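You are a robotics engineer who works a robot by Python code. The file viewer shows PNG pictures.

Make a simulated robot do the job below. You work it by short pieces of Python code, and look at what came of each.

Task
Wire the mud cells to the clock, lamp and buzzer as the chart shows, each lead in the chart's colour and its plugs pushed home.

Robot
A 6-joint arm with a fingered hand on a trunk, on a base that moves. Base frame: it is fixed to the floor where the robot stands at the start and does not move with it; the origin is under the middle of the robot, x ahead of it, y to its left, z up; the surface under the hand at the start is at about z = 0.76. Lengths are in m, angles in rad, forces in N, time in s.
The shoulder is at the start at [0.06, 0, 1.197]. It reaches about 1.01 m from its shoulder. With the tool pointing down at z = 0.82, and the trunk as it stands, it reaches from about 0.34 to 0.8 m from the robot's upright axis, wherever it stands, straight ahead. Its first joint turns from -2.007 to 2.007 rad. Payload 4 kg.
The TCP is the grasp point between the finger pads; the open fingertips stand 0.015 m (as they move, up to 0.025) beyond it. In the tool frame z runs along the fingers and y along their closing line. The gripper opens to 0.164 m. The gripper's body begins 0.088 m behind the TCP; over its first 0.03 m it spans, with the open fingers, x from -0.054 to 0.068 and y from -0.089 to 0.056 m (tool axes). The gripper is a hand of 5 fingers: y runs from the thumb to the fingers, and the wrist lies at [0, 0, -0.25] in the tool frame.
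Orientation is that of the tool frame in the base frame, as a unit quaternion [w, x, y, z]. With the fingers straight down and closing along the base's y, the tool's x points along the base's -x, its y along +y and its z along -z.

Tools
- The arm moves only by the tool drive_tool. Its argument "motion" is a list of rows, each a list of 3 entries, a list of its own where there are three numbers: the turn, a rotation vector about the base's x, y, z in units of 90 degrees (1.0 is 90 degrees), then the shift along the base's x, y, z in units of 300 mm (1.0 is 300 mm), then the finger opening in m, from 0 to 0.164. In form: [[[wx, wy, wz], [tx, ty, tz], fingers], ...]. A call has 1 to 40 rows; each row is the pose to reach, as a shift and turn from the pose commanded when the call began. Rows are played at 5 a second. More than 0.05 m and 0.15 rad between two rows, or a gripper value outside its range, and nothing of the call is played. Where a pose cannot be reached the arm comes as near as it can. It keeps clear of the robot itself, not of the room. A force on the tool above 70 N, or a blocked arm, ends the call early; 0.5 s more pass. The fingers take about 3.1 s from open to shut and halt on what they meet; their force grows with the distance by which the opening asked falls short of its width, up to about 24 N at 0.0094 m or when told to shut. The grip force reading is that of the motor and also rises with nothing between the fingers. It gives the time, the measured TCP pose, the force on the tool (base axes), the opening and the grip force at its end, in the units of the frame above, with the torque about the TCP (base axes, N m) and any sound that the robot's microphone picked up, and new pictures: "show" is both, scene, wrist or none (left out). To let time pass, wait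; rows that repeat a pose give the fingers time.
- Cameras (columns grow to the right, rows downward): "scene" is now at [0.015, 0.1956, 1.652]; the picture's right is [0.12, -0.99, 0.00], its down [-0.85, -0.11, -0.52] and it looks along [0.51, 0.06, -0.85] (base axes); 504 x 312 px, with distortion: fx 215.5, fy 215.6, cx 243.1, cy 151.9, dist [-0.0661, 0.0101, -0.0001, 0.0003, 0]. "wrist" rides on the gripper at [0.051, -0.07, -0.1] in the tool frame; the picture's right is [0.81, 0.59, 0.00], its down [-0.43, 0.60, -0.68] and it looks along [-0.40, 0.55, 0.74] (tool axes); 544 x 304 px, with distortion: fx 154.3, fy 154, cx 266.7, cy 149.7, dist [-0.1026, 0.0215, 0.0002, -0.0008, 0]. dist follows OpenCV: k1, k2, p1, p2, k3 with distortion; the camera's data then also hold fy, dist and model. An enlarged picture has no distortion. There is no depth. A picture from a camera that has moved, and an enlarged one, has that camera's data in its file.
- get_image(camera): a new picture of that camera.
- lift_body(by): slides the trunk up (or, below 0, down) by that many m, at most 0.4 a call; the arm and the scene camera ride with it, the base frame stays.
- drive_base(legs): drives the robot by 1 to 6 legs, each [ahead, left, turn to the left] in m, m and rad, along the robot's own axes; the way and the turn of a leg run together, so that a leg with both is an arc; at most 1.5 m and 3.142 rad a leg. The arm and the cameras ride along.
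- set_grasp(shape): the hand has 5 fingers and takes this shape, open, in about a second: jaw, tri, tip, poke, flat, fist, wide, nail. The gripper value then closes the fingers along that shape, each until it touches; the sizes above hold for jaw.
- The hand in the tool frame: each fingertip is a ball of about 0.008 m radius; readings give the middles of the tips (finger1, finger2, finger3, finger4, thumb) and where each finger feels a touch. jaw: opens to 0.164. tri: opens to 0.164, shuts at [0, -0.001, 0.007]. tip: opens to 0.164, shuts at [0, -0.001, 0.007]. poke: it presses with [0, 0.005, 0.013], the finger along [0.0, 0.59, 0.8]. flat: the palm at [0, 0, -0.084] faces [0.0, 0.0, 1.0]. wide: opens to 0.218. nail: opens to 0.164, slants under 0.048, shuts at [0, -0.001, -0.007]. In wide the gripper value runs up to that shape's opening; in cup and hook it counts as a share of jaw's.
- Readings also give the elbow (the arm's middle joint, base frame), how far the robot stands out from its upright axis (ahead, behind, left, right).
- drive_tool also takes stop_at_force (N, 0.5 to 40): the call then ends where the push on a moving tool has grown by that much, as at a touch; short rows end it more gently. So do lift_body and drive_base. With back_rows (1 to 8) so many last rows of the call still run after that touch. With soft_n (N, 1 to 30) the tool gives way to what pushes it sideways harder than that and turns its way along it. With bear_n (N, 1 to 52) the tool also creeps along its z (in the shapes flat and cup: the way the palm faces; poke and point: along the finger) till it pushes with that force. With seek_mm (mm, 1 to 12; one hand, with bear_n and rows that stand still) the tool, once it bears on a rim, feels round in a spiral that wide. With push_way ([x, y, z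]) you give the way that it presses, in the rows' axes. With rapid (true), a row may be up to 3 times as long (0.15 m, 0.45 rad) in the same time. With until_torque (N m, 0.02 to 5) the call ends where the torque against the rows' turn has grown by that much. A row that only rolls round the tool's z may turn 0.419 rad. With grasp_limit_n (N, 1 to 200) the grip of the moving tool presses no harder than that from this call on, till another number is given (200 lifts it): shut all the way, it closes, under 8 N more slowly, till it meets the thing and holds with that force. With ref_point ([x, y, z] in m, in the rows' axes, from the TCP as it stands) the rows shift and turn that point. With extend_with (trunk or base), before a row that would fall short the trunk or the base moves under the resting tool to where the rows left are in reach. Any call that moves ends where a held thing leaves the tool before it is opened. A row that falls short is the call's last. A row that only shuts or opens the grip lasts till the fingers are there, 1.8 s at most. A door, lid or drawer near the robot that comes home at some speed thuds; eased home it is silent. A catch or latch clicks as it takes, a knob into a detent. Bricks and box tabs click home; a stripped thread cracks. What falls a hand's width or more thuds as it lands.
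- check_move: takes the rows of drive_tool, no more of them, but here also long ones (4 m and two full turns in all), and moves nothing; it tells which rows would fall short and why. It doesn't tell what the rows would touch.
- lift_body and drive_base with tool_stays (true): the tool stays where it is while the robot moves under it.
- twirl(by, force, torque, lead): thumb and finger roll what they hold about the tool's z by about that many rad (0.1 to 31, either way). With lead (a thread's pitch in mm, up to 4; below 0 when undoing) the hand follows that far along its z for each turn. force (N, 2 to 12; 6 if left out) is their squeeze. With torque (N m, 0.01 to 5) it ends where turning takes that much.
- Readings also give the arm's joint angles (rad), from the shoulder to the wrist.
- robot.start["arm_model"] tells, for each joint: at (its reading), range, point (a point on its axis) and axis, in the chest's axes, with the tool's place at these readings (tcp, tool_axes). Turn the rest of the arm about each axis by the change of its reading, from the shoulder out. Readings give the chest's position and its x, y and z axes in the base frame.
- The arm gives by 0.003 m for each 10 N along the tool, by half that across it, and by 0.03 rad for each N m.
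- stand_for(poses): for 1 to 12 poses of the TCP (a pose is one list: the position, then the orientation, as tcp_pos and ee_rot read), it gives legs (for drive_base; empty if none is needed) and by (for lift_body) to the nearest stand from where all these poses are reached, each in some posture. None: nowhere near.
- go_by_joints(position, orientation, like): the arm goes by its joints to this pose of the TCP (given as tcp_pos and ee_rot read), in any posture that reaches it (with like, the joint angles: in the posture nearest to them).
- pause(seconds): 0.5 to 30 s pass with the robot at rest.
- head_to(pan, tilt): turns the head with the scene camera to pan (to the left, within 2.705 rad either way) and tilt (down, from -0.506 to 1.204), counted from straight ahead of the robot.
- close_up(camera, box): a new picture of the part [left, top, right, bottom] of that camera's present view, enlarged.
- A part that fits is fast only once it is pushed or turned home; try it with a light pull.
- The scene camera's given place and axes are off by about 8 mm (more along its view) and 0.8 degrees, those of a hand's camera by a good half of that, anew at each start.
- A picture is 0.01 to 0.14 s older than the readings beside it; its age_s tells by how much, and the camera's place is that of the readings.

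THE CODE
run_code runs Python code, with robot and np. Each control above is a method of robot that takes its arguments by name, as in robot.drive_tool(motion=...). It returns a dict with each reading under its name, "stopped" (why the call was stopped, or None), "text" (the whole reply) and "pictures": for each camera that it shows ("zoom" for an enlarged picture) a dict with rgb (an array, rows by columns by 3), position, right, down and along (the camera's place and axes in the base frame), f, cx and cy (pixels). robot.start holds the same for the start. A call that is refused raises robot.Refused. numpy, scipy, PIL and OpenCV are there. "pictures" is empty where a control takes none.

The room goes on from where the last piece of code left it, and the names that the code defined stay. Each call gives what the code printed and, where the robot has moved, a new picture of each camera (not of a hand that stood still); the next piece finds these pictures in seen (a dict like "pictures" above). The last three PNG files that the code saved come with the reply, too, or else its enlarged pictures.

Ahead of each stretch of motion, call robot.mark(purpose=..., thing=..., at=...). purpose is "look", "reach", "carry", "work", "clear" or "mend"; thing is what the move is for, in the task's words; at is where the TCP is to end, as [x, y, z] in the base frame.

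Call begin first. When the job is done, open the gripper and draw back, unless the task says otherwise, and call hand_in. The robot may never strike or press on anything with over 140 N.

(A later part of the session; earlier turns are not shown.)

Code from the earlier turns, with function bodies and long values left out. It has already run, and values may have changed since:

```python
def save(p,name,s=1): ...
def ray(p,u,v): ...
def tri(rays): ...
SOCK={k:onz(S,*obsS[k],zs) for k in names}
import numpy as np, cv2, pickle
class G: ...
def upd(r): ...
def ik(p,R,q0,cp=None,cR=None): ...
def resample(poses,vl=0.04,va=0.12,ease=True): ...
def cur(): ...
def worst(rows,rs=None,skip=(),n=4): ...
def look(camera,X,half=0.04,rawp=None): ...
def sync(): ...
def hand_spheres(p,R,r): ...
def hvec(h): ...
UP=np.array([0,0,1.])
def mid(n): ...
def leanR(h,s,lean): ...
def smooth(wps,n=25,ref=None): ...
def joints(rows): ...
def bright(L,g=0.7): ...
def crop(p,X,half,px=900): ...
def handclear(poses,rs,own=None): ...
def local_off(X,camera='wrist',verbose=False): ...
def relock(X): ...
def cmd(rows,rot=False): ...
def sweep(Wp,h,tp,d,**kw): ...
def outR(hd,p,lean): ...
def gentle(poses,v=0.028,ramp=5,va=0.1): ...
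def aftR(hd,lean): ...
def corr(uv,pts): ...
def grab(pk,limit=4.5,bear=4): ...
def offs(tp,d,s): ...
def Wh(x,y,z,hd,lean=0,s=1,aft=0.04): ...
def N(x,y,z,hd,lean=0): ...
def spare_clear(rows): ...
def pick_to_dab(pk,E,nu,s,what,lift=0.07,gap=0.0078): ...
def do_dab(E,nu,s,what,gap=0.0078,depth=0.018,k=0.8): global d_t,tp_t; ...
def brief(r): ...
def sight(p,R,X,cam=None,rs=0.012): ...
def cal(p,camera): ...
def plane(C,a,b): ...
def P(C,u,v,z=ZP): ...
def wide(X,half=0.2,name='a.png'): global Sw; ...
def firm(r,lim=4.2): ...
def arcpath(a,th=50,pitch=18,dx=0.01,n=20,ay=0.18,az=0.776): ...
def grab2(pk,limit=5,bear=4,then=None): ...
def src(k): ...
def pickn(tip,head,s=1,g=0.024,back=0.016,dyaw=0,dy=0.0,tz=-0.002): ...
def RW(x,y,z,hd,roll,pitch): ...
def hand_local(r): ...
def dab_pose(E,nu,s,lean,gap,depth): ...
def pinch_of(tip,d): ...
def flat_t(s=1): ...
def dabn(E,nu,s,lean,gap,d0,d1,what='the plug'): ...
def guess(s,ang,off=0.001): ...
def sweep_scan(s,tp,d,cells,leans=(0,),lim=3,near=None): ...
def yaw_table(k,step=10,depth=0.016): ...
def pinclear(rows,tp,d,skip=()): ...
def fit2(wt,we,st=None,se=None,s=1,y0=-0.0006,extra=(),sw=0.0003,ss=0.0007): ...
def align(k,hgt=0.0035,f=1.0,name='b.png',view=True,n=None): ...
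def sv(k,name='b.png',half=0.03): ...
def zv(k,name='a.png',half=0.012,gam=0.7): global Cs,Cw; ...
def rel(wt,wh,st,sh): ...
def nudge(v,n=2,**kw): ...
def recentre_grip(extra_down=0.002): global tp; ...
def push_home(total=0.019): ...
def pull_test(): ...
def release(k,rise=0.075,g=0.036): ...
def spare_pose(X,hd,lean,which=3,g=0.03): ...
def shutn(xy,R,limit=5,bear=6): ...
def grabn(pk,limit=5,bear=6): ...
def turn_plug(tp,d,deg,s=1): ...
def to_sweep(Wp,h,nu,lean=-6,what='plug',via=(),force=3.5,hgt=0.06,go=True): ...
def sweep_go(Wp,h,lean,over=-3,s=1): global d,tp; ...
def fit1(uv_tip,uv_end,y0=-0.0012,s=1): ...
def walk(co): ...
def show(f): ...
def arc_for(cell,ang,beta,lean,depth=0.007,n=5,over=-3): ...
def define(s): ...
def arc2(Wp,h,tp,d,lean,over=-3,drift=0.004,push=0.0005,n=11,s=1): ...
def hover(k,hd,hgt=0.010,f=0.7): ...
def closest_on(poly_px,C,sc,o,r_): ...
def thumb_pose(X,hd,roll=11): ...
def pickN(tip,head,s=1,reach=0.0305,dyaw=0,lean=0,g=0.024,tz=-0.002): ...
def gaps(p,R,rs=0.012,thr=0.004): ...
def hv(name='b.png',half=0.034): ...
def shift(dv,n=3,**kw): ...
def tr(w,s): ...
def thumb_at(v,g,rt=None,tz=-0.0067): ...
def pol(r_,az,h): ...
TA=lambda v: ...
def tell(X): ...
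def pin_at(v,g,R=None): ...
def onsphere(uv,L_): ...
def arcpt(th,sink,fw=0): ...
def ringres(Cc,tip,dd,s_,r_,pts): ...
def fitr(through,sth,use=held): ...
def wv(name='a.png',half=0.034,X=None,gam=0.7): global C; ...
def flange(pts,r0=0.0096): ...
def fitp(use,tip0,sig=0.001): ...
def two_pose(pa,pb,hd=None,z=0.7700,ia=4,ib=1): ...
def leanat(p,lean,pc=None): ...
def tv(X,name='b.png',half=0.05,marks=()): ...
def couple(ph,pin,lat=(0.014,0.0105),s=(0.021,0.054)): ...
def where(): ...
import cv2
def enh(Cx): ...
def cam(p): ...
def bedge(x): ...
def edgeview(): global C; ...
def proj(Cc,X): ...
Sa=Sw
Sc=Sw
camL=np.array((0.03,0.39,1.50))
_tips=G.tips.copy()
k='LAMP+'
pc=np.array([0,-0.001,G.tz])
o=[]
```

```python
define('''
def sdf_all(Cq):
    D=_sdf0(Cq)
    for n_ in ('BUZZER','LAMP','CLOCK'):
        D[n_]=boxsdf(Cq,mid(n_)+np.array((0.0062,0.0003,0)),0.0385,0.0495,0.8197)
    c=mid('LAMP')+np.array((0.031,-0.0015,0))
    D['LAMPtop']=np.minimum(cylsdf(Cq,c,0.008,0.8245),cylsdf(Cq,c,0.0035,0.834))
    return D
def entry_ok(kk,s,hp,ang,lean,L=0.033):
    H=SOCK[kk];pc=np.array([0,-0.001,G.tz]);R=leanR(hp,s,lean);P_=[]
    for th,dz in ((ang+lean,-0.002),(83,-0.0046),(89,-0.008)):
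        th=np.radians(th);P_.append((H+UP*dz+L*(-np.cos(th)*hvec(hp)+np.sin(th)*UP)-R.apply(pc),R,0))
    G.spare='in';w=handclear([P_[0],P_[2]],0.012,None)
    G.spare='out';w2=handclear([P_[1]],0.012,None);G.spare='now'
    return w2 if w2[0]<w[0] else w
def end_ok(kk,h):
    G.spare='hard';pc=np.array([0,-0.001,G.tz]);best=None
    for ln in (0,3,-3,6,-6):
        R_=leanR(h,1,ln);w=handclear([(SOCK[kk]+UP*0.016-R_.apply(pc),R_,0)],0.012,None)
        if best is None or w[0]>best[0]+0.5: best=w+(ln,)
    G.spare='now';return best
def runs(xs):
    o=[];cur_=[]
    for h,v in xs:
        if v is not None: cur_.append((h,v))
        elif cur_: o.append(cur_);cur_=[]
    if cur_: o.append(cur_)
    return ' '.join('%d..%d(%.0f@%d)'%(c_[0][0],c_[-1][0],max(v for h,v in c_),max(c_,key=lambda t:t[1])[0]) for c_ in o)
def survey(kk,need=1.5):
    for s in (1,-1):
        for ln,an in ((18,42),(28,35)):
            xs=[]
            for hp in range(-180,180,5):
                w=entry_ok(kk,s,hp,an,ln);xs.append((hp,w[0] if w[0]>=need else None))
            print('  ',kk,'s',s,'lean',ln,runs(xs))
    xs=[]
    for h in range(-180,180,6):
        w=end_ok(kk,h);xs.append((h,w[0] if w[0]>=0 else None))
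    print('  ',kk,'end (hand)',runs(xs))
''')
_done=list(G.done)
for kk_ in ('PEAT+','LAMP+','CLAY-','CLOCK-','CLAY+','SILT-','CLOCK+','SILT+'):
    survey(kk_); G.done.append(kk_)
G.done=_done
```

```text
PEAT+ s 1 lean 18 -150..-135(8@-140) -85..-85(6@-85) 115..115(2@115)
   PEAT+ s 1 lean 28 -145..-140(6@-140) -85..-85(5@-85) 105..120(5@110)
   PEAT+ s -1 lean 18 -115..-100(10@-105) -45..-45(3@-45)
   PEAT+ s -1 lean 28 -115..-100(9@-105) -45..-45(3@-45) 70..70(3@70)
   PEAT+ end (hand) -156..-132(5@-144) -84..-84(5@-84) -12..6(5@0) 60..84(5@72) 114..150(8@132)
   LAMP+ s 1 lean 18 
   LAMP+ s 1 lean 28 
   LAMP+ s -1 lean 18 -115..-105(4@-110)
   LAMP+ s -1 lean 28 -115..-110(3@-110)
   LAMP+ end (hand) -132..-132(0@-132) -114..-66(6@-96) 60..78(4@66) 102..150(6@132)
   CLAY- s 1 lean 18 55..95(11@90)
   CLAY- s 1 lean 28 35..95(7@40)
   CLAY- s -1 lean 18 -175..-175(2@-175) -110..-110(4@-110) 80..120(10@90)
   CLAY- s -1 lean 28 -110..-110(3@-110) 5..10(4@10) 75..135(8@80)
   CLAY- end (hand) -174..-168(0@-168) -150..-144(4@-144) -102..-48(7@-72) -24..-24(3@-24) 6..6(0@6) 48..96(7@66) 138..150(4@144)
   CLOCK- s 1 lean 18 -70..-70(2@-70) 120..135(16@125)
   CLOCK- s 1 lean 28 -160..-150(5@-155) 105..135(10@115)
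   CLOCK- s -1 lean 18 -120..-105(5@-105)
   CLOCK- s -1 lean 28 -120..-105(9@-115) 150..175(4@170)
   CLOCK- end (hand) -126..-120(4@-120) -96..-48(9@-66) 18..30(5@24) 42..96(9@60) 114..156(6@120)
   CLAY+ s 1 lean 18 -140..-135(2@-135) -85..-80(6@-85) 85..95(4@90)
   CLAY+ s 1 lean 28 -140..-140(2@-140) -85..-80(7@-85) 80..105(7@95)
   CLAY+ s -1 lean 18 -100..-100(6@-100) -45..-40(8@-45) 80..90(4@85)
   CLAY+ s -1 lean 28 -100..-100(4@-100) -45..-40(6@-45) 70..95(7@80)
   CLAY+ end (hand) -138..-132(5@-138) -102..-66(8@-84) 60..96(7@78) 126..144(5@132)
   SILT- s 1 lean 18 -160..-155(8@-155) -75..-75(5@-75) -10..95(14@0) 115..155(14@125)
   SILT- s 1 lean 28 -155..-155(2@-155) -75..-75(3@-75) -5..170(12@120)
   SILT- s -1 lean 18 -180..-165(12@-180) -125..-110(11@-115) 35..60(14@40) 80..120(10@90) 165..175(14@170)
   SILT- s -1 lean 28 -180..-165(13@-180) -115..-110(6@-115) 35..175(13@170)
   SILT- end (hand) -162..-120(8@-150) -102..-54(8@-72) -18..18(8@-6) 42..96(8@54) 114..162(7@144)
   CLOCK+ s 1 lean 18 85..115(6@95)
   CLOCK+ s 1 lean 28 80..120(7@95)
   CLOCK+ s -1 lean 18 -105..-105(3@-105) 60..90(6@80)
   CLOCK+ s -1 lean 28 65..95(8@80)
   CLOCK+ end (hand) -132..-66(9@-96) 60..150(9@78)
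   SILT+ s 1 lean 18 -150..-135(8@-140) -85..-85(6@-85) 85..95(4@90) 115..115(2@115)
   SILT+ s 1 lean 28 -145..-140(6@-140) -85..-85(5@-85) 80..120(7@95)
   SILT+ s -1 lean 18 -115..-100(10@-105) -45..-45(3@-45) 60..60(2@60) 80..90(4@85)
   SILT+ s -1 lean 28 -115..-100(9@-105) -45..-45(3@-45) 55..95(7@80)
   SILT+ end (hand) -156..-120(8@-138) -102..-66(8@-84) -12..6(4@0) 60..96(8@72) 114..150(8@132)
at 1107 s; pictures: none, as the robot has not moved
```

```python
define('''
def dab_survey(cell,s,ang=38,need=-1.5,nus=range(-180,180,10),leans=(6,10,15,19),dHs=(5,12,20)):
    keep=G.s;G.s=s;G.spare='in';o=[]
    for nu in nus:
        best=None
        for ln in leans:
            for dH in dHs:
                P_=dab3(cell,nu,ln,ang=ang,dH=dH,n=2)
                w=handclear(P_[-1:],0.012,cell)
                if best is None or w[0]>best[0]: best=w+(ln,dH)
        if best[0]>=need: o.append('%d: %.0f(%s/%s l%d d%d)'%(nu,best[0],best[1].replace('plug ','p'),best[2],best[3],best[4]))
    G.s=keep;G.spare='now';print(cell,'s',s,'|',' | '.join(o))
''')
G.done.append('PEAT+')
for c_ in ('CLAY','SILT'):
    for s__ in (-1,1): dab_survey(c_,s__)
G.done=list(_done)
```

```text
CLAY s -1 | 70: -1(CLAY/spare0 l15 d5) | 80: -1(CLAY/spare0 l15 d5) | 90: -1(CLAY/spare0 l15 d5) | 100: -1(CLAY/spare0 l15 d5)
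CLAY s 1 | 80: -1(CLAY/spare3 l15 d5) | 90: -1(CLAY/spare3 l15 d5)
SILT s -1 | -180: 0(SILT/spare0 l19 d12) | -170: 0(SILT/spare0 l19 d12) | -160: 0(SILT/spare0 l19 d12) | -150: 0(SILT/spare0 l19 d12) | -140: 0(SILT/spare0 l19 d12) | 40: -1(SILT/spare0 l15 d5) | 50: -1(SILT/spare0 l15 d5) | 60: -1(SILT/spare0 l15 d5) | 70: -1(SILT/spare0 l15 d5) | 80: -1(SILT/spare0 l15 d5) | 90: -1(SILT/spare0 l15 d5) | 100: -1(SILT/spare0 l15 d5) | 110: -1(SILT/spare0 l15 d5) | 120: -1(SILT/spare0 l15 d5) | 130: -1(SILT/spare0 l15 d5) | 140: -1(SILT/spare0 l15 d5) | 150: -1(SILT/spare0 l15 d5) | 160: -0(SILT/fin1 l19 d5) | 170: 0(SILT/spare0 l19 d12)
SILT s 1 | -180: 0(SILT/spare3 l19 d12) | -170: 0(SILT/spare3 l19 d12) | -160: -0(SILT/fin2 l19 d5) | 20: -1(SILT/spare3 l15 d5) | 30: -1(SILT/spare3 l15 d5) | 40: -1(SILT/spare3 l15 d5) | 50: -1(SILT/spare3 l15 d5) | 60: -1(SILT/spare3 l15 d5) | 70: -1(SILT/spare3 l15 d5) | 80: -1(SILT/spare3 l15 d5) | 90: -1(SILT/spare3 l15 d5) | 100: -1(SILT/spare3 l15 d5) | 110: -1(SILT/spare3 l15 d5) | 120: 0(SILT/spare3 l19 d12) | 130: 0(SILT/spare3 l19 d12) | 140: 0(SILT/spare3 l19 d12) | 150: 0(SILT/spare3 l19 d12) | 160: 0(SILT/spare3 l19 d12) | 170: 0(SILT/spare3 l19 d12)
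at 1107 s; pictures: none, as the robot has not moved
```

```python
names=[n for n,v in globals().items() if callable(v) and hasattr(v,'__code__')]
print(names)
for n in names:
    c_=globals()[n].__code__
    if 'drive_base' in c_.co_names or 'lift_body' in c_.co_names or 'head_to' in c_.co_names: print('-->',n); show(globals()[n])
show(joints); show(cur)
print({k_:v for k_,v in vars(G).items() if k_ not in ('r','log','pics')} .keys())
```

```text
['save', 'cam', 'zoom', 'least_squares', 'mosaic', 'ray', 'onz', 'proj', 'tri', 'Rq', 'qR', 'rectify', 'sock_px', 'adj', 'res', 'onplane', 'fk', 'unit', 'upd', 'ik', 'fkw', 'nvec', 'tipz', 'pinch_pt', 'frameR', 'pickR', 'insR', 'hand_spheres', 'sdf_all', 'clear', 'resample', 'seg', 'jseg', 'fixgrip', 'torows', 'cur', 'brief', 'play', 'worst', 'rect2w', 'P', 'onpl', 'rawpx', 'cal', 'raw', 'look', 'observe', 'bundle', 'draw', 'finger2d', 'addobs', 'px2', 'sync', 'hv', 'hand_local', 'hvec', 'downR', 'totool', 'onty', 'ex', 'r2p', 'axes', 'mid', 'leanR', 'pivot_poses', 'station', 'smooth', 'joints', 'back', 'dabR', 'dab_pose', 'up', 'fitplug', 'bright', 'crop', 'outline', 'mark', 'tow', 'pair_view', 'tip_at', 'pc_at', 'seat_view', 'seat_zoom', 'colmask', 'fit_flat', 'flat_view', 'pick_pose', 'recentre', 'rim_edge', 'by_px', 'grab', 'dab', 'hand_view', 'onty2', 'fit_pose', 'pinch_of', 'sweep_poses', 'face', 'rimpt', 'src', 'plumbR', 'tip_pose', 'headof', 'cmdp', 'wrap', 'ptclear', 'box_edge', 'handclear', 'dab_options', 'sweep_options', 'show', 'yaw_table', '_so', 'pick2', 'pick_view', 'local_off', 'relock', 'cmd', 'sweep', 'outR', 'gentle', 'aftR', 'corr', 'offs', 'Wh', 'N', 'spare_clear', 'pick_to_dab', 'do_dab', 'sight', 'plane', 'wide', 'firm', 'arcpath', 'grab2', 'pickn', 'grabn', 'RW', 'flat_t', 'dabn', 'guess', 'fit1', 'sweep_scan',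 'pinclear', 'fit2', 'align', 'sv', 'zv', 'rel', 'nudge', 'recentre_grip', 'push_home', 'pull_test', 'release', 'spare_pose', 'shutn', 'turn_plug', 'to_sweep', 'sweep_go', 'walk', 'arc_for', 'define', 'arc2', 'fit3', 'hover', 'enter', 'regrip', 'pull', 'lying', 'pickp', 'corner', 'arc3', 'after_arc', 'closest_on', 'grab3', 'grab4', 'dab_scan', 'go_dab', 'do_dab2', 'thumb_pose', 'pickN', 'dab2', 'hole_scan', 'gaps', 'shift', 'pivot_rows', 'tr', 'thumb_at', 'pol', 'TA', 'tell', 'pin_at', 'onsphere', 'arcpt', 'ringres', 'fitr', 'wv', 'flange', 'fitp', 'press', 'pull2', 'letgo', 'hole_scan2', 'two_pose', 'leanat', 'tv', 'couple', 'fitw', 'dab3', 'fitR', 'fitH', 'where', 'shut_on', 'pull3', 'reseat', 'approach', 'take', 'to_rim', 'rimview', 'hole_pose', 'to_hole', 'enh', 'swing_to', 'tip_to', 'end_scan', 'upright', 'pv', 'dscan', 'dab_now', 'arc_const', 'slide_out', 'pose_scan', 'fitw2', 'stand', 'start_in', 'ref_hole', 'finish', 'carry', 'offset', 'enter2', 'bedge', '_sdf0', 'boxsdf', 'edgeview', 'dab_at', 'enter3', 'pvb', 'leave', 'cylsdf', 'entry_scan', 'entry_ok', 'end_ok', 'runs', 'survey', 'dab_survey']
def joints (rows) : q=G.q.copy(); Q=[]; E=0; L74: for rows; U=it; p=U0; R=U1; g=U2; U=ik(p,R,q); q=U0; e=U1; Q.append(q); E=max(E,e); >L74; L174: Q=np.array(Q); return dict(err=round(E,4),step=np.abs(np.diff(np.r_[([G.q],Q)],axis=0)).max(0).round(2).tolist(),j6=(Q[(slice(None,None),4)].min().round(2),Q[(slice(None,None),4)].max().round(2)),j7=(Q[(slice(None,None),5)].min().round(2),Q[(slice(None,None),5)].max().round(2)),end=Q[-1].round(2).tolist())

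def cur () : return (G.cpos.copy(),G.cRt,G.cg)

dict_keys(['__module__', '__firstlineno__', '__static_attributes__', '__dict__', '__weakref__', '__doc__', 'p', 'R', 'q', 'cp', 'cR', 'tips', 'zt', 'done', 'cpos', 'cRt', 'cg', 'xs', 'xw', 'shot', 'fun', 'e', 'spare', 'C', 'ow', 'os', 'path', 'scam', 'mlog', 'tz', 's', 'dab'])
at 1107 s; pictures: none, as the robot has not moved
```

```python
for n in ('play','upd','sync','relock','cmd','cal','sight','torows','ik'):
    show(globals()[n])
```

```text
def play (rows, quiet=False, **kw) : rows=fixgrip(rows); L68: for range(0,len(rows),40); i=it; part=rows[i:(i+40)]; r=upd(robot.drive_tool(*(),**{'motion',torows(part)}|kw)); G.cg=part[-1][2]; if_true r['stopped']>L250; if_true ('bear_n' in kw)>L250; if_false ('soft_n' in kw)>L382; L250: G.cpos=G.p.copy(); G.cRt=G.R; >L480; L382: G.cpos=part[-1][0].copy(); G.cRt=part[-1][1]; L480: if_true r['stopped']>L504; >L68; L504: >L512; L508: L512: if_true quiet>L854; brief(r); print('    off target mm',np.round(((G.p-part[-1][0])*1000),1),'deg',np.round(np.degrees((G.R*part[-1][1].inv()).as_rotvec()),2)); L854: return r

def upd (r) : if_false ('tcp_pos' in r)>L496; G.r=r; G.p=np.array(r['tcp_pos']); G.R=Rq(r['ee_rot']); G.q=np.array(r['joint angles'])[JI]; G.cp=np.array(r['chest position']); G.cR=Rot.from_matrix(np.array(r['chest axes']).T); G.tips=np.array(r['fingertips']); L496: return r

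def sync () : G.cpos=G.p.copy(); G.cRt=G.R; return

def relock (X) : a=local_off(X,'wrist'); b=local_off(X,'scene'); if_none a>L78; G.ow=a; L78: if_none b>L106; G.os=b; L106: if_not_none a>L128; >L166; L128: L166: if_not_none b>L178; >L216; L178: L216: None((a*1000).round(1),'os',None,(b*1000).round(1)); return G.ow

def cmd (rows, rot=False) : e=(G.p-G.cpos); eR=(G.R*G.cRt.inv()).inv(); L208: for []; U=it; p=U0; R=U1; g=U2; if_false rot>L248; >L250; L248: L250: append ((eR*R),R,g); >L208; L260: (p-e); g=~; R=rows; p=?; return ?; g=?; R=?; p=?

def cal (p, camera) : if_false (camera(==)'scene')>L66; return adj(p,G.xs); L66: G.mlog.append(np.r_[(totool(p['position']),G.R.inv().apply(p['along']),G.R.inv().apply(p['right']))]); q=dict(p); q['position']=tow(MNT); L474: for MAX.items(); U=it; k=U0; v=U1; q[k]=G.R.apply(v); >L474; L554: return adj(q,G.xw)

def sight (p, R, X, cam=None, rs=0.012) : if_not_none cam>L40; >L42; L40: L42: cam=cam; U=hand_spheres(p,R,rs); C=U0; Rr=U1; L=U2; u=unit((cam-X)); t=np.clip(((C-X)@u),0,1); d=(np.linalg.norm(((C-X)-(t[(slice(None,None),None)]*u)),axis=1)-Rr); i=d.argmin(); return (round((float(d[i])*1000)),L[i])

def torows (rows) : L22: for []; U=it; p=U0; R=U1; g=U2; L176: for []; v=it; append float(v); >L176; L208: v=((R*G.cRt.inv()).as_rotvec()/(np.pi/2)); L270: for []; v=it; append float(v); >L270; L302: v=((p-G.cpos)/0.3); append [rows,~,float(np.clip(g,0,0.164))]; >L22; L382: v=?; g=?; R=?; p=?; return ?; v=?

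def ik (p, R, q0, cp=None, cR=None) : if_not_none cp>L46; >L48; L46: L48: cp=cp; if_not_none cR>L86; >L88; L86: L88: cR=cR; pl=cR.inv().apply((np.asarray(p)-cp)); Rl=(cR.inv()*R).as_matrix(); MAKE_FUNCTION; SET_FUNCTION_ATTRIBUTE; f=<code>; s=least_squares(f,np.clip(q0,(RNG[(slice(None,None),0)]+0.001),(RNG[(slice(None,None),1)]-0.001)),bounds=(RNG[(slice(None,None),0)],RNG[(slice(None,None),1)]),xtol=1e-09); return (s.x,float(np.linalg.norm(s.fun[:6])))
at 1107 s; pictures: none, as the robot has not moved
```

```python
t_=P(Sc,614,826)-G.os+G.ow; e_=P(Sc,577,612)-G.os+G.ow
hd5=float(np.degrees(np.arctan2(*(t_-e_)[[1,0]]))); print(t_,e_,np.linalg.norm(t_-e_),hd5); t5=t_
robot.mark(purpose='reach',thing='red lead for LAMP+ and PEAT+',at=[0.478,-0.167,0.762])
r=upd(robot.drive_base(legs=[[0.0,0.23,0.0]],tool_stays=True)); sync(); brief(r)
print(r['robot x, y, heading'] if 'robot x, y, heading' in r else r['text'][-500:])
G.scam=np.array(r['pictures']['scene']['position']); print(G.scam)
```

```text
[ 0.4375 -0.1666  0.7667] [ 0.4938 -0.1653  0.7667] 0.05635737333674945 -178.69765074665372
1112.4  tcp [0.6993, -0.0425, 0.9029] F [-0.5, 1.4, -0.2] gap 0.0303 0.1 touch None  j [0.41, 0.81, 1.12, 0.0, 1.21, 0.01]
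[0.0159, 0.2278, 0.002]
[0.0312 0.4197 1.4999]
at 1112 s; pictures: scene, wrist
```

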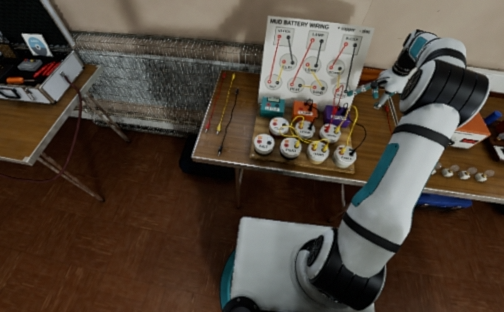

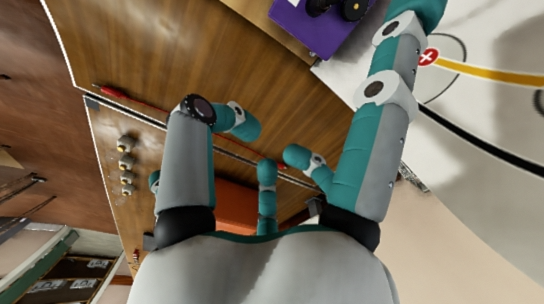

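```python
k='PEAT+'
r=approach((0.438,-0.1666,0.7664),181.3,[((0.63,-0.125,0.92),108),((0.53,-0.16,0.89),160)],'red plug for PEAT+',s=1,reach=0.031)
```

```text
19 0.0 [0.03, 0.04, 0.07, 0.0, 0.06, 0.16] (np.float64(0.75), np.float64(1.21)) (np.float64(-2.37), np.float64(-0.05)) [(16.0, 'table', 'tip1', 18), (19.9, 'supply', 'spare3', 12), (40.4, 'plug BUZZER-', 'spare0', 0), (50.8, 'plug BUZZER+', 'spare0', 0)] | at the pick: t/fin1 5.2,t/tip1 0.0,t/fin2 5.2,t/tip2 0.0,t/spare3 2.2,t/fin4 5.2,t/tip4 0.0
1117.1  tcp [0.4697, -0.1621, 0.7783] F [0.9, -0.2, 0.0] gap 0.0262 0.1 touch None  j [0.78, 0.66, 1.73, 0.0, 0.74, -2.38]
    off target mm [0.7 2.6 1.1] deg [ 0.12 -0.11  0.08]
at 1117 s; pictures: scene, wrist, b.png
```

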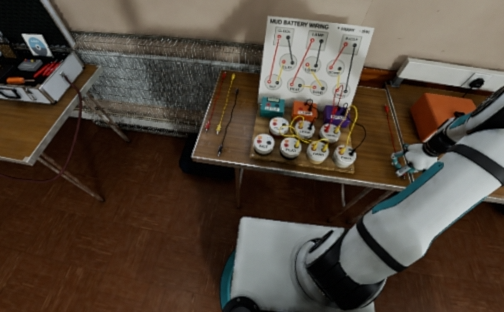

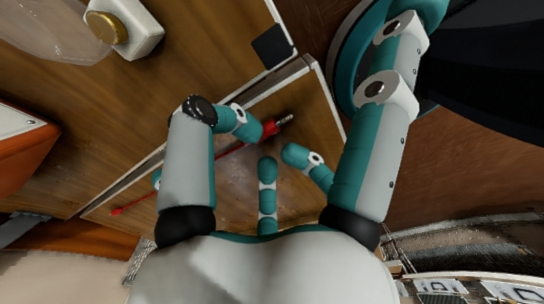

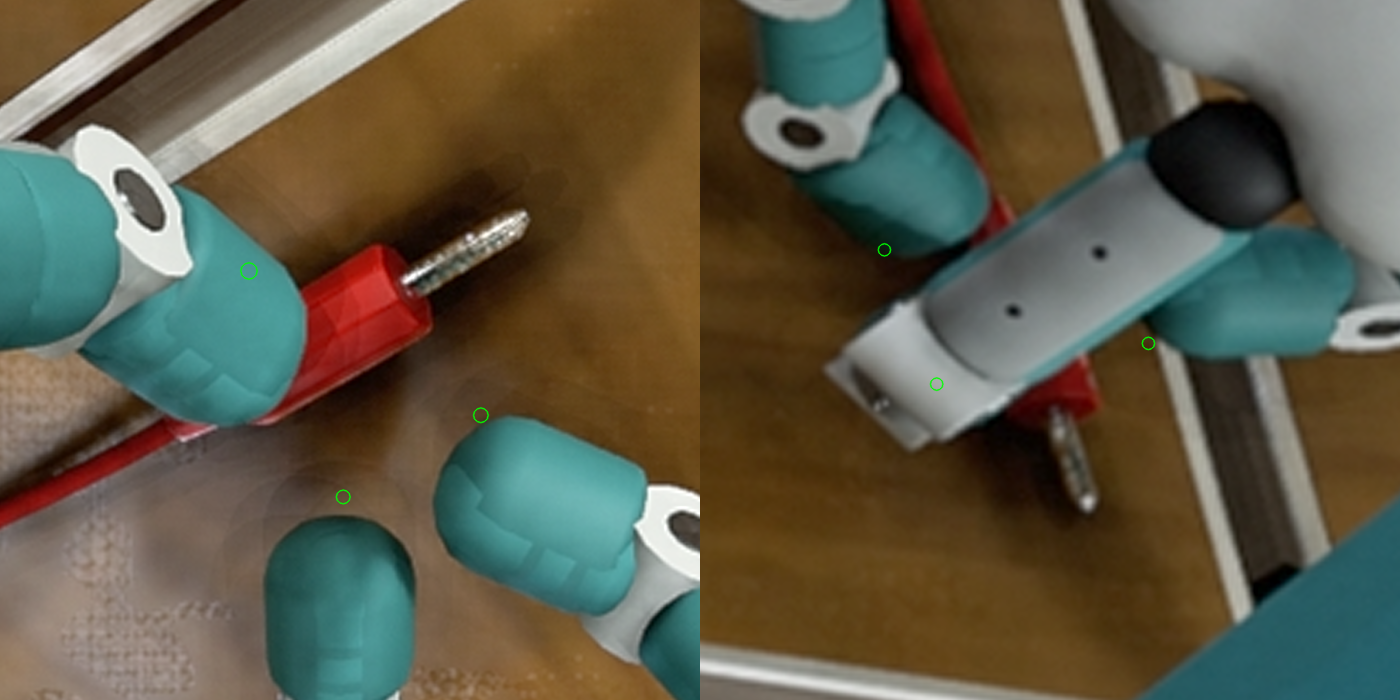

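```python
good=take((529,215),(170,429),reach=0.031)
print(good,G.r['finger_gap'])
wv('b.png')
```

```text
{'wt': [0.438, -0.1697, 0.7664], 'we': [0.4941, -0.1687, 0.7664]}
tip [ 0.4384 -0.1697  0.7664] head -178.9 length 0.0562
   shift [ -0.3  -5.8 -17.1] turn -0.3
   pressed [0.7679 0.7678 0.7679] [-0.05, 0.37, 2.82] [None, [0.0118, 0.0172, -0.0002], [-0.0122, 0.017, 0.0003], None, [0.0001, -0.0212, 0.0002]]
   shut 1120.4 gap 0.0103 5.2 z [0.7723 0.7684 0.7683 0.7704 0.7681] [None, [0.0078, 0.0086, -0.0012], [-0.0077, 0.0092, -0.0018], None, [0.0001, -0.0101, -0.0047]] [0.17, 0.5, 4.74]
   eased 1121.6 gap 0.0135 force 5.2 [[0.0082, 0.0055, -0.0077], [-0.0075, 0.0046, -0.0081], [-0.0006, -0.0074, -0.0076]] GOOD
True 0.0135
at 1122 s; pictures: scene, wrist, b.png
```

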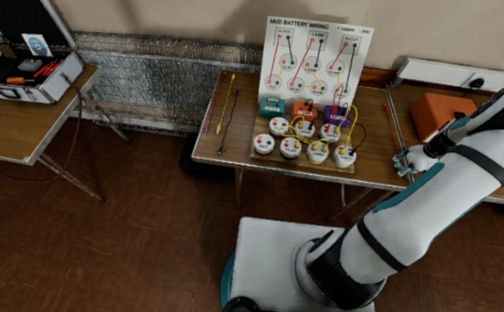

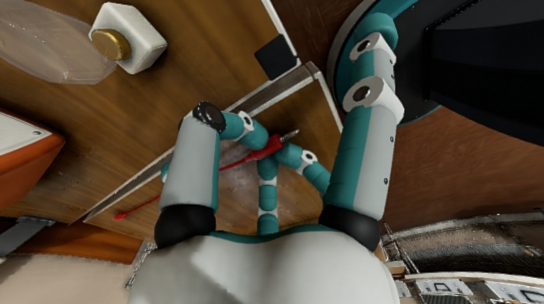

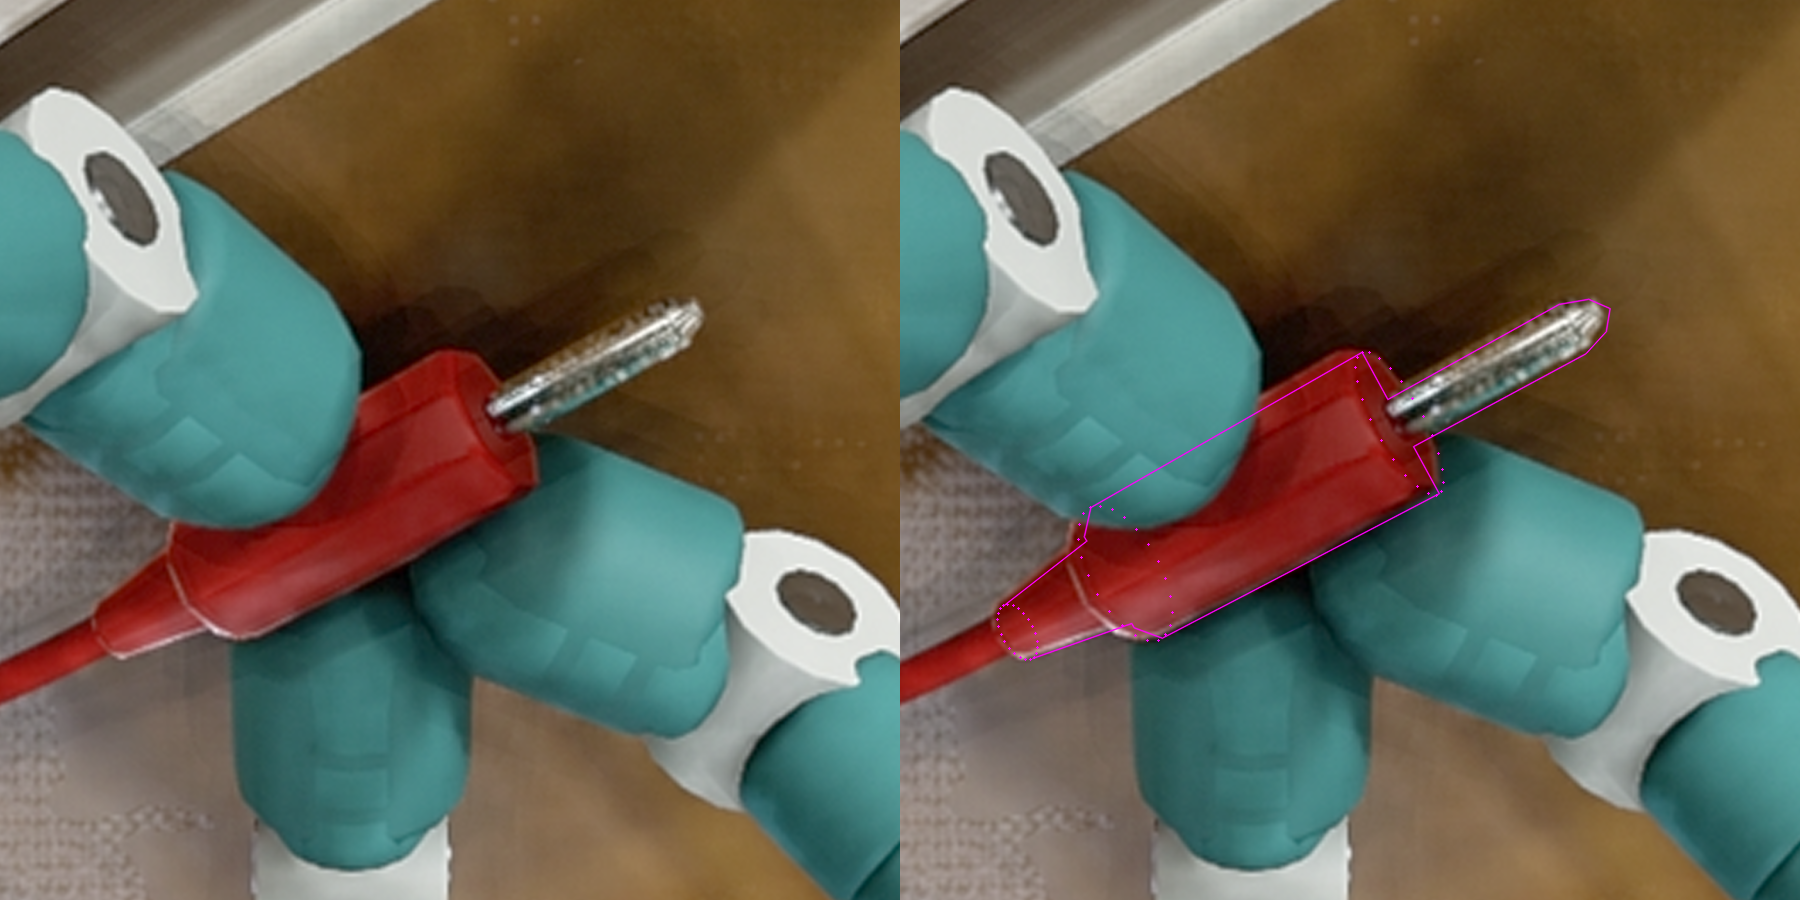

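```python
def trypath(W):
    a=cur();pp=resample(smooth([a]+[(np.array(p_,float),leanR(h_,G.s,l_),a[2]) for p_,h_,l_ in W]),vl=0.024,va=0.1)
    j=joints(pp);print(len(pp),j,worst(pp[2:],rs=0.013)[:2])
    q=G.q.copy();Q=[]
    for p_,R_,g_ in pp:
        q,e_=ik(p_,R_,q);Q.append(q)
    Q=np.array(Q);print('min',Q.min(0).round(2),'max',Q.max(0).round(2))
W5=[((0.475,-0.167,0.80),181,3),((0.52,-0.155,0.93),180,14),((0.585,-0.125,1.06),180,23),((0.585,-0.085,1.17),180,28),((0.53,-0.01,1.27),180,34),((0.50,0.12,1.30),180,38),((0.51,0.30,1.29),184,38),((0.58,0.44,1.23),192,32),((0.655,0.49,1.15),198,27),((0.672,0.497,1.10),200,25)]
trypath(W5)
```

```text
53 {'err': 0.105, 'step': [0.08, 0.06, 0.04, 0.05, 0.03, 0.08], 'j6': (np.float64(0.75), np.float64(1.18)), 'j7': (np.float64(-2.48), np.float64(-1.28)), 'end': [-0.45, 0.32, 1.45, -0.05, 0.94, -1.45]} [(48.5, 'supply', 'spare3', 0), (60.3, 'table', 'spare0', 0)]
min [-0.46 -0.31  1.45 -0.16  0.75 -2.48] max [ 0.79  0.66  1.78  0.36  1.18 -1.28]
at 1122 s; pictures: none, as the robot has not moved
```

```python
for z_ in (1.30,1.34,1.38):
    o=[]
    for x_ in (0.52,0.55,0.58,0.62):
        for ln in (24,30,36,42):
            q,e_=ik(np.array((x_,0.228,z_)),leanR(180,1,ln),np.array([0,-0.2,1.6,0,1.1,-1.57]))
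            if e_<0.001: o.append('x%.2f l%d j2 %.2f j6 %.2f'%(x_,ln,q[1],q[4]))
    print(z_,' | '.join(o))
```

```text
1.3 x0.52 l24 j2 -0.22 j6 1.38 | x0.52 l30 j2 -0.30 j6 1.26 | x0.55 l24 j2 -0.14 j6 1.38 | x0.55 l30 j2 -0.22 j6 1.25 | x0.55 l36 j2 -0.29 j6 1.12 | x0.58 l24 j2 -0.06 j6 1.38 | x0.58 l30 j2 -0.13 j6 1.24 | x0.58 l36 j2 -0.21 j6 1.11 | x0.58 l42 j2 -0.27 j6 0.97 | x0.62 l24 j2 0.06 j6 1.39 | x0.62 l30 j2 -0.02 j6 1.25 | x0.62 l36 j2 -0.09 j6 1.10 | x0.62 l42 j2 -0.16 j6 0.96
1.34 x0.52 l30 j2 -0.26 j6 1.36 | x0.55 l30 j2 -0.18 j6 1.35 | x0.55 l36 j2 -0.25 j6 1.21 | x0.58 l30 j2 -0.09 j6 1.35 | x0.58 l36 j2 -0.17 j6 1.21 | x0.58 l42 j2 -0.24 j6 1.07 | x0.62 l30 j2 0.02 j6 1.36 | x0.62 l36 j2 -0.06 j6 1.21 | x0.62 l42 j2 -0.13 j6 1.06
1.38 x0.52 l36 j2 -0.28 j6 1.33 | x0.55 l36 j2 -0.20 j6 1.32 | x0.55 l42 j2 -0.28 j6 1.18 | x0.58 l36 j2 -0.12 j6 1.31 | x0.58 l42 j2 -0.20 j6 1.17 | x0.62 l36 j2 -0.01 j6 1.32 | x0.62 l42 j2 -0.09 j6 1.16
at 1122 s; pictures: none, as the robot has not moved
```

```python
W5=[((0.475,-0.167,0.80),181,3),((0.52,-0.155,0.93),180,14),((0.585,-0.125,1.06),180,23),((0.59,-0.085,1.18),180,27),((0.555,-0.01,1.285),180,30),((0.535,0.12,1.325),180,31),((0.54,0.30,1.305),184,30),((0.595,0.44,1.235),192,28),((0.66,0.49,1.16),198,26),((0.674,0.497,1.105),200,25)]
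trypath(W5)
r=carry(W5,'red lead to the left lane',vl=0.024,limit=7)
wide((0.68,0.50,0.93),0.24,'a.png'); wv('b.png')
```

```text
53 {'err': 0.0, 'step': [0.07, 0.05, 0.03, 0.04, 0.04, 0.06], 'j6': (np.float64(0.75), np.float64(1.3)), 'j7': (np.float64(-2.48), np.float64(-1.33)), 'end': [-0.44, 0.32, 1.43, -0.05, 0.95, -1.46]} [(48.5, 'supply', 'spare3', 0), (60.4, 'table', 'spare0', 0)]
min [-0.45 -0.24  1.4  -0.12  0.75 -2.48] max [ 0.79  0.66  1.74  0.31  1.3  -1.33]
53 0.0 [0.07, 0.05, 0.03, 0.04, 0.04, 0.06] (np.float64(0.75), np.float64(1.3)) (np.float64(-2.48), np.float64(-1.33)) [(48.6, 'table', 'spare0', 0), (56.7, 'supply', 'spare3', 1)]
1134.0  tcp [0.6724, 0.4973, 1.103] F [0.0, -0.2, -0.9] gap 0.0118 7.4 touch [None, [0.0081, 0.0038, -0.0092], [-0.0078, 0.0039, -0.008], None, [0.0001, -0.0087, -0.0075]]  j [-0.44, 0.31, 1.45, -0.05, 0.94, -1.46]
    off target mm [-1.6  0.3 -2. ] deg [-0.06 -0.12  0.04]
at 1135 s; pictures: scene, wrist, a.png, b.png
```

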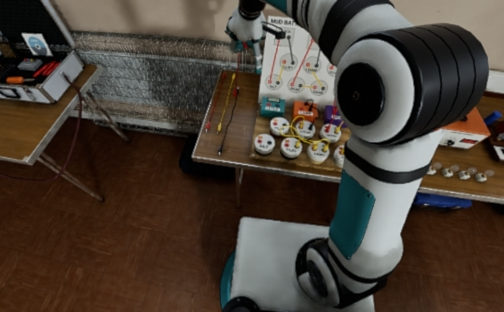

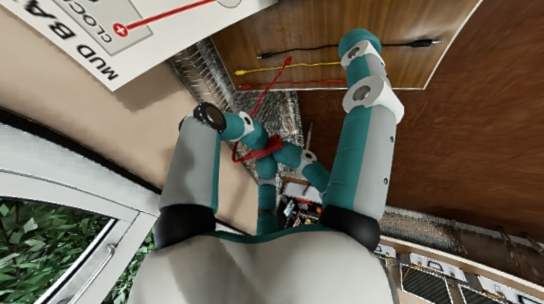

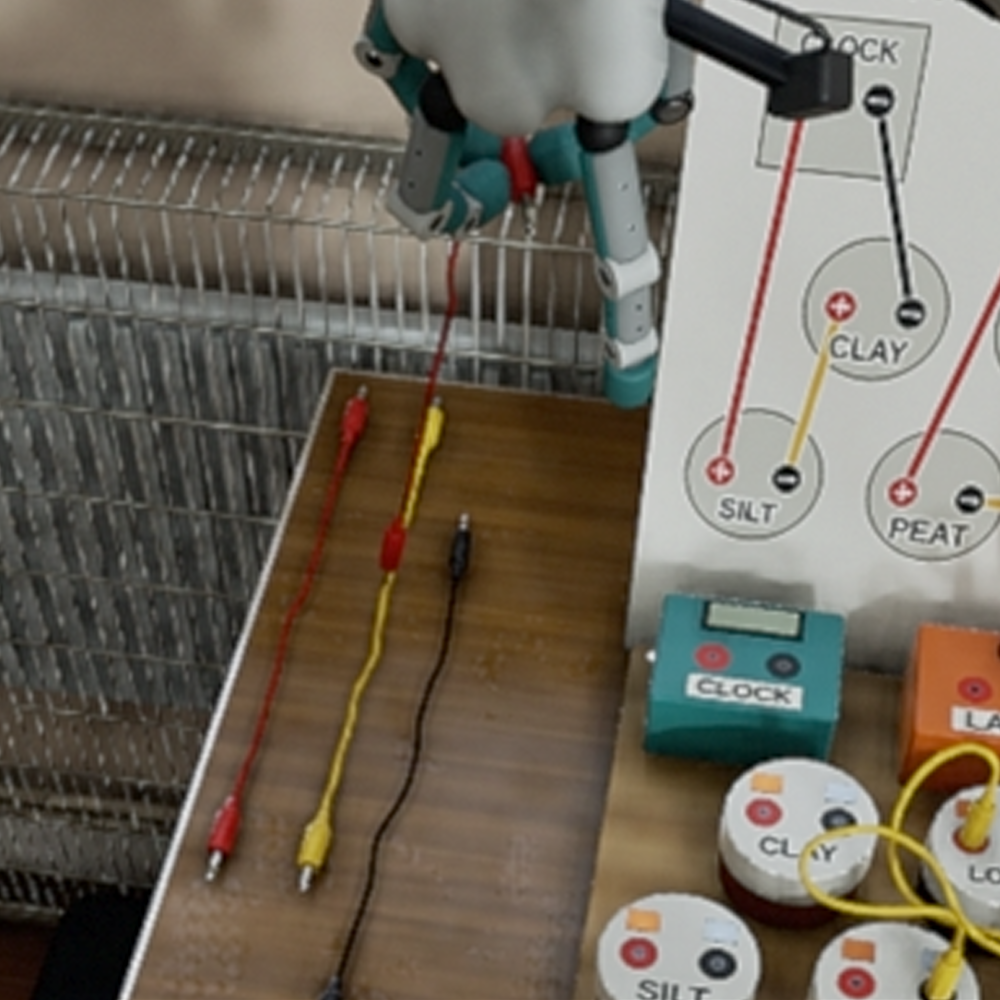

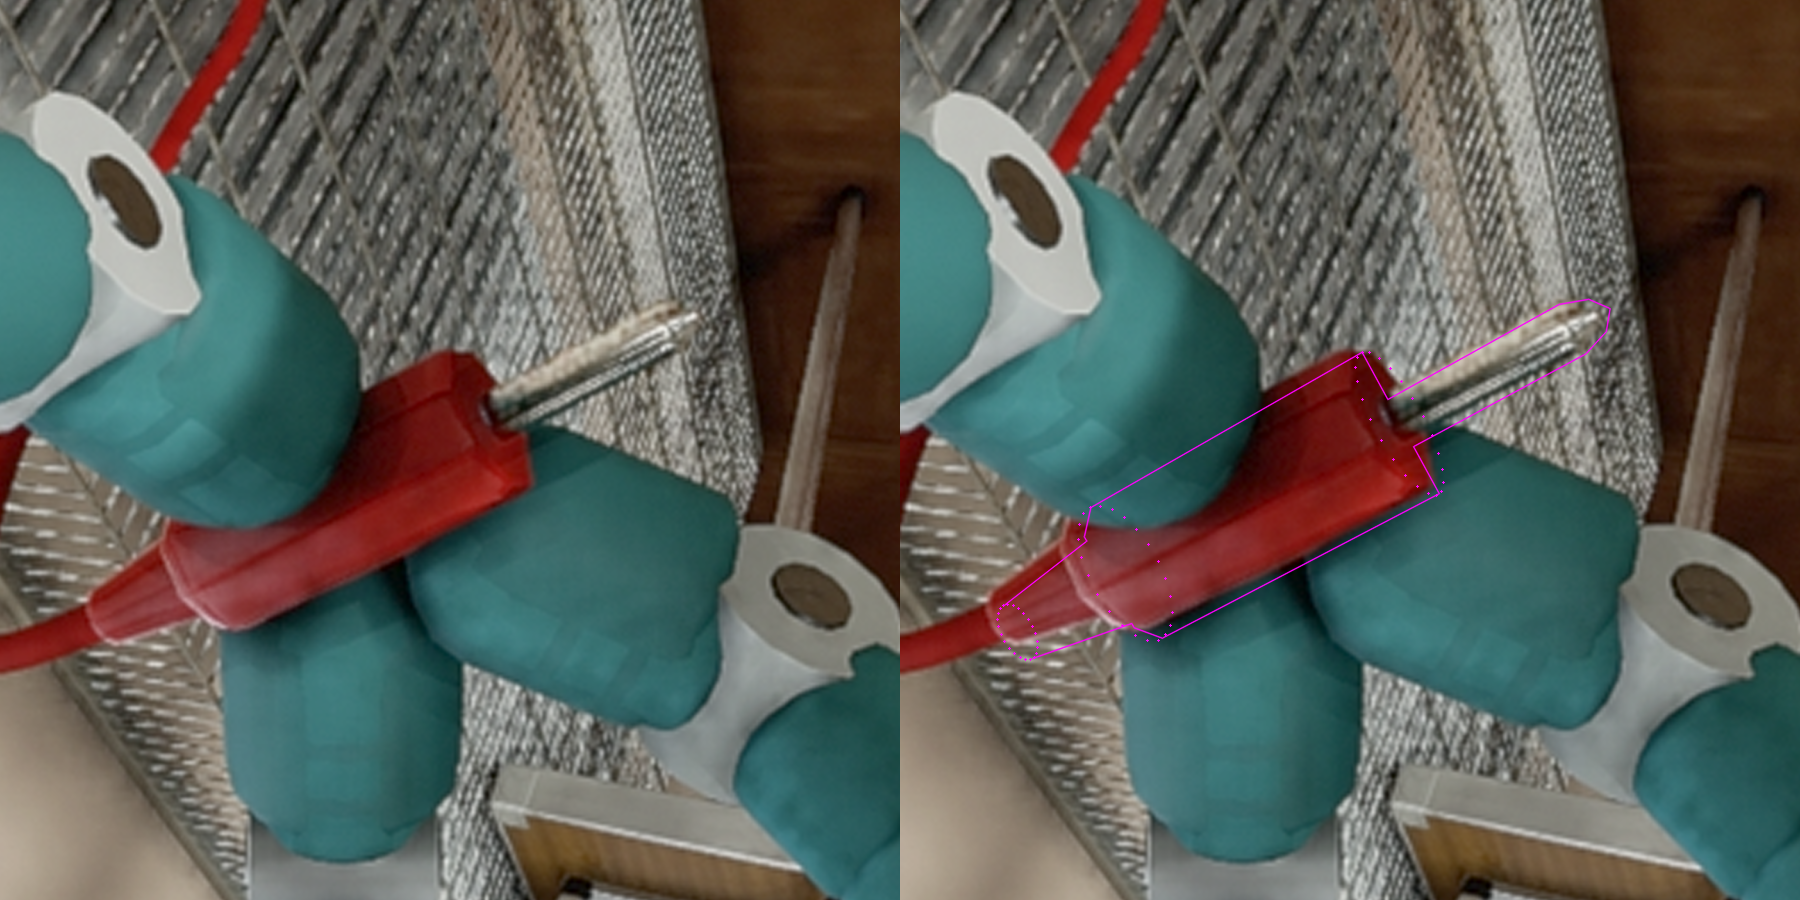

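```python
upd(robot.pause(seconds=4))
ims=[]
for i in range(3):
    wide((0.72,0.52,0.82),0.12,'a.png'); ims.append(cv2.resize(Sw['rgb'],(600,600)))
save(np.hstack(ims),'a.png')
X=np.array((0.72,0.52,0.80))
Cw=crop(bright(look('wrist',X,0.12),0.8),X,0.12,700); save(Cw['rgb'],'b.png')
```

```text
at 1141 s; pictures: scene, wrist, a.png, b.png
```

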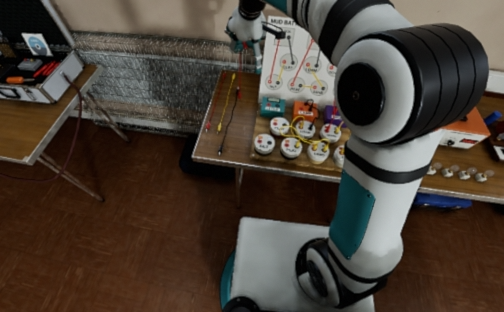

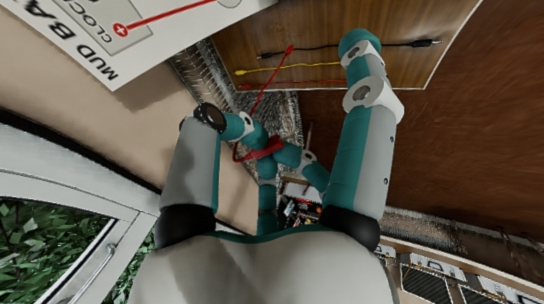

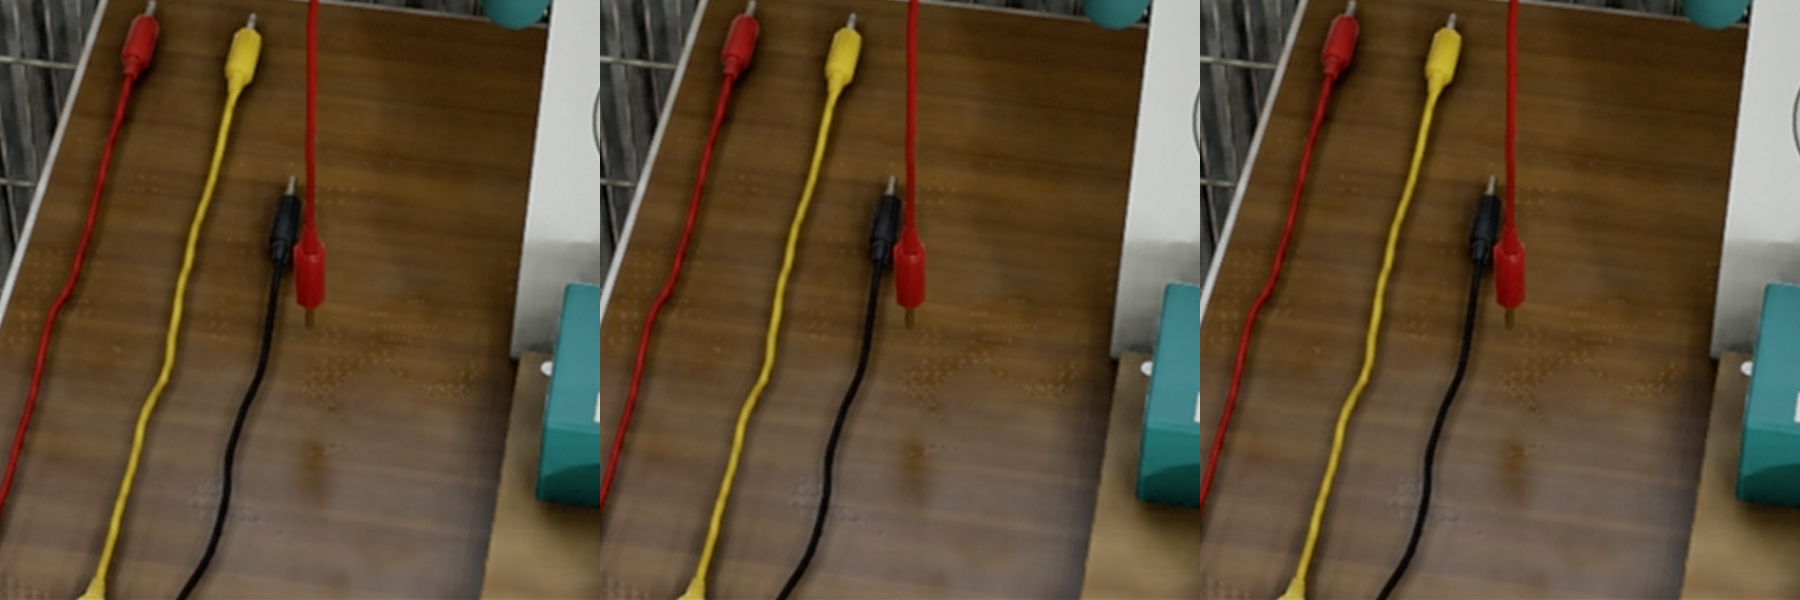

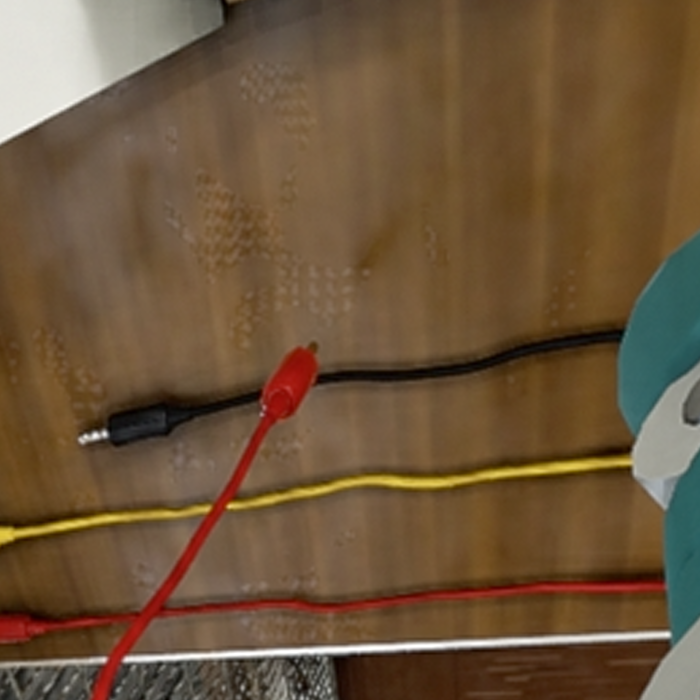

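```python
Xt,e_=tri([ray(Sw,(1510-1200)/0.6,328/0.6),ray(Cw,314,342)]); print(Xt,e_,Xt-G.p)
print('K8',[P(Sw,u/0.6,v/0.6,z=0.763).round(3)[:2].tolist() for u,v in ((292,178),(280,260),(262,370),(228,460),(182,598))])
dscan('SILT',(160,170,180,190),leans=(17,20),dHs=(11,))
entry_scan('PEAT+',1,range(-152,-130,3),42,20)
entry_scan('PEAT+',1,range(-152,-130,3),38,25)
```

```text
[0.7351 0.5182 0.7901] [np.float64(0.00010906142504296987), np.float64(0.00010906142504308138)] [ 0.0623  0.0209 -0.3125]
K8 [[0.853, 0.542], [0.801, 0.54], [0.735, 0.539], [0.683, 0.546], [0.609, 0.553]]
SILT 160 17/11: -1 SILT spare3 own -1 spare3 | 20/11: 0 SILT fin2 own -1 tip2
SILT 170 17/11: -1 SILT spare3 own -1 spare3 | 20/11: 0 SILT fin2 own -1 tip2
SILT 180 17/11: -1 SILT spare3 own -1 spare3 | 20/11: 0 SILT fin2 own -1 tip2
SILT 190 17/11: -1 SILT spare3 own -1 spare3 | 20/11: 0 SILT fin2 own -1 tip2
PEAT+ s 1 lean 20 ang 42 | 
PEAT+ s 1 lean 25 ang 38 |
at 1141 s; pictures: none, as the robot has not moved
```

```python
G.done=[x for x in G.done if x!='PEAT+']; print(G.done)
entry_scan('PEAT+',1,range(-152,-130,3),42,20)
def entry_detail(kk,s,hp,ang,lean,L=0.033):
    H=SOCK[kk];pc=np.array([0,-0.001,G.tz]);R=leanR(hp,s,lean);o=[]
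    for th,dz,sp in ((ang+lean,-0.002,'now'),(83,-0.0046,'out'),(89,-0.008,'in')):
        th=np.radians(th);p_=H+UP*dz+L*(-np.cos(th)*hvec(hp)+np.sin(th)*UP)-R.apply(pc)
        G.spare=sp;o.append(gaps(p_,R,rs=0.012,thr=0.003))
    G.spare='now';print(hp,lean,' || '.join(o))
print(G.tips[[0,3]])
for hp in (96,100,104,108):
    for ln,an in ((12,46),(18,42)):
        entry_detail('LAMP+',1,hp,an,ln)
for hp in (-74,-70,-66):
    for ln,an in ((12,46),(18,42)):
        entry_detail('LAMP+',1,hp,an,ln)
show(hand_spheres)
```

```text
['LOAM-', 'LAMP-', 'PEAT-', 'SAND+', 'SAND-', 'LOAM+', 'OCHRE+', 'BUZZER+', 'OCHRE-', 'CHALK+', 'CHALK-', 'BUZZER-']
PEAT+ s 1 lean 20 ang 42 | -149: 2(pPEAT-/fin4) see -3 | -146: 4(pPEAT-/fin4) see -5 | -143: 6(pPEAT-/fin4) see -8 | -140: 7(pPEAT-/fin4) see -10 | -137: 5(SAND/spare0) see -7
[[ 0.0888 -0.0295  0.0053]
 [-0.0893 -0.029   0.0049]]
96 12 CLOCK/spare0 -0.1 ||  || CLOCK/spare0 1.6
96 18 CLOCK/spare0 -0.4 ||  || CLOCK/spare0 -0.4
100 12  || CLAY/spare0 1.7 || 
100 18  || CLAY/spare0 -1.3 || 
104 12  || CLAY/spare0 -1.2 || CLAY/spare0 -0.4
104 18  || CLAY/spare0 -8.1 || CLAY/spare0 1.1
108 12 plug L/tip4 2.5 || CLAY/spare0 -1.2 || CLAY/spare0 -5.1
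108 18  || CLAY/spare0 -12.5 || CLAY/spare0 -3.1
-74 12 LAMP/spare0 -1.2 ||  || 
-74 18 LAMP/spare0 -2.1 ||  || LAMP/spare0 2.2
-70 12 LAMP/spare0 3.0 ||  || 
-70 18 LAMP/spare0 1.9 || chart/spare0 1.6 || 
-66 12  || chart/spare0 1.5 || plug L/fin1 1.8
-66 18  || chart/spare0 -3.1 || chart/spare0 1.1,plug L/fin1 1.5
def hand_spheres (p, R, r) : U=hand_local(r); C=U0; Rr=U1; L=U2; return ((np.asarray(p)+R.apply(C)),Rr,L)
at 1141 s; pictures: none, as the robot has not moved
```

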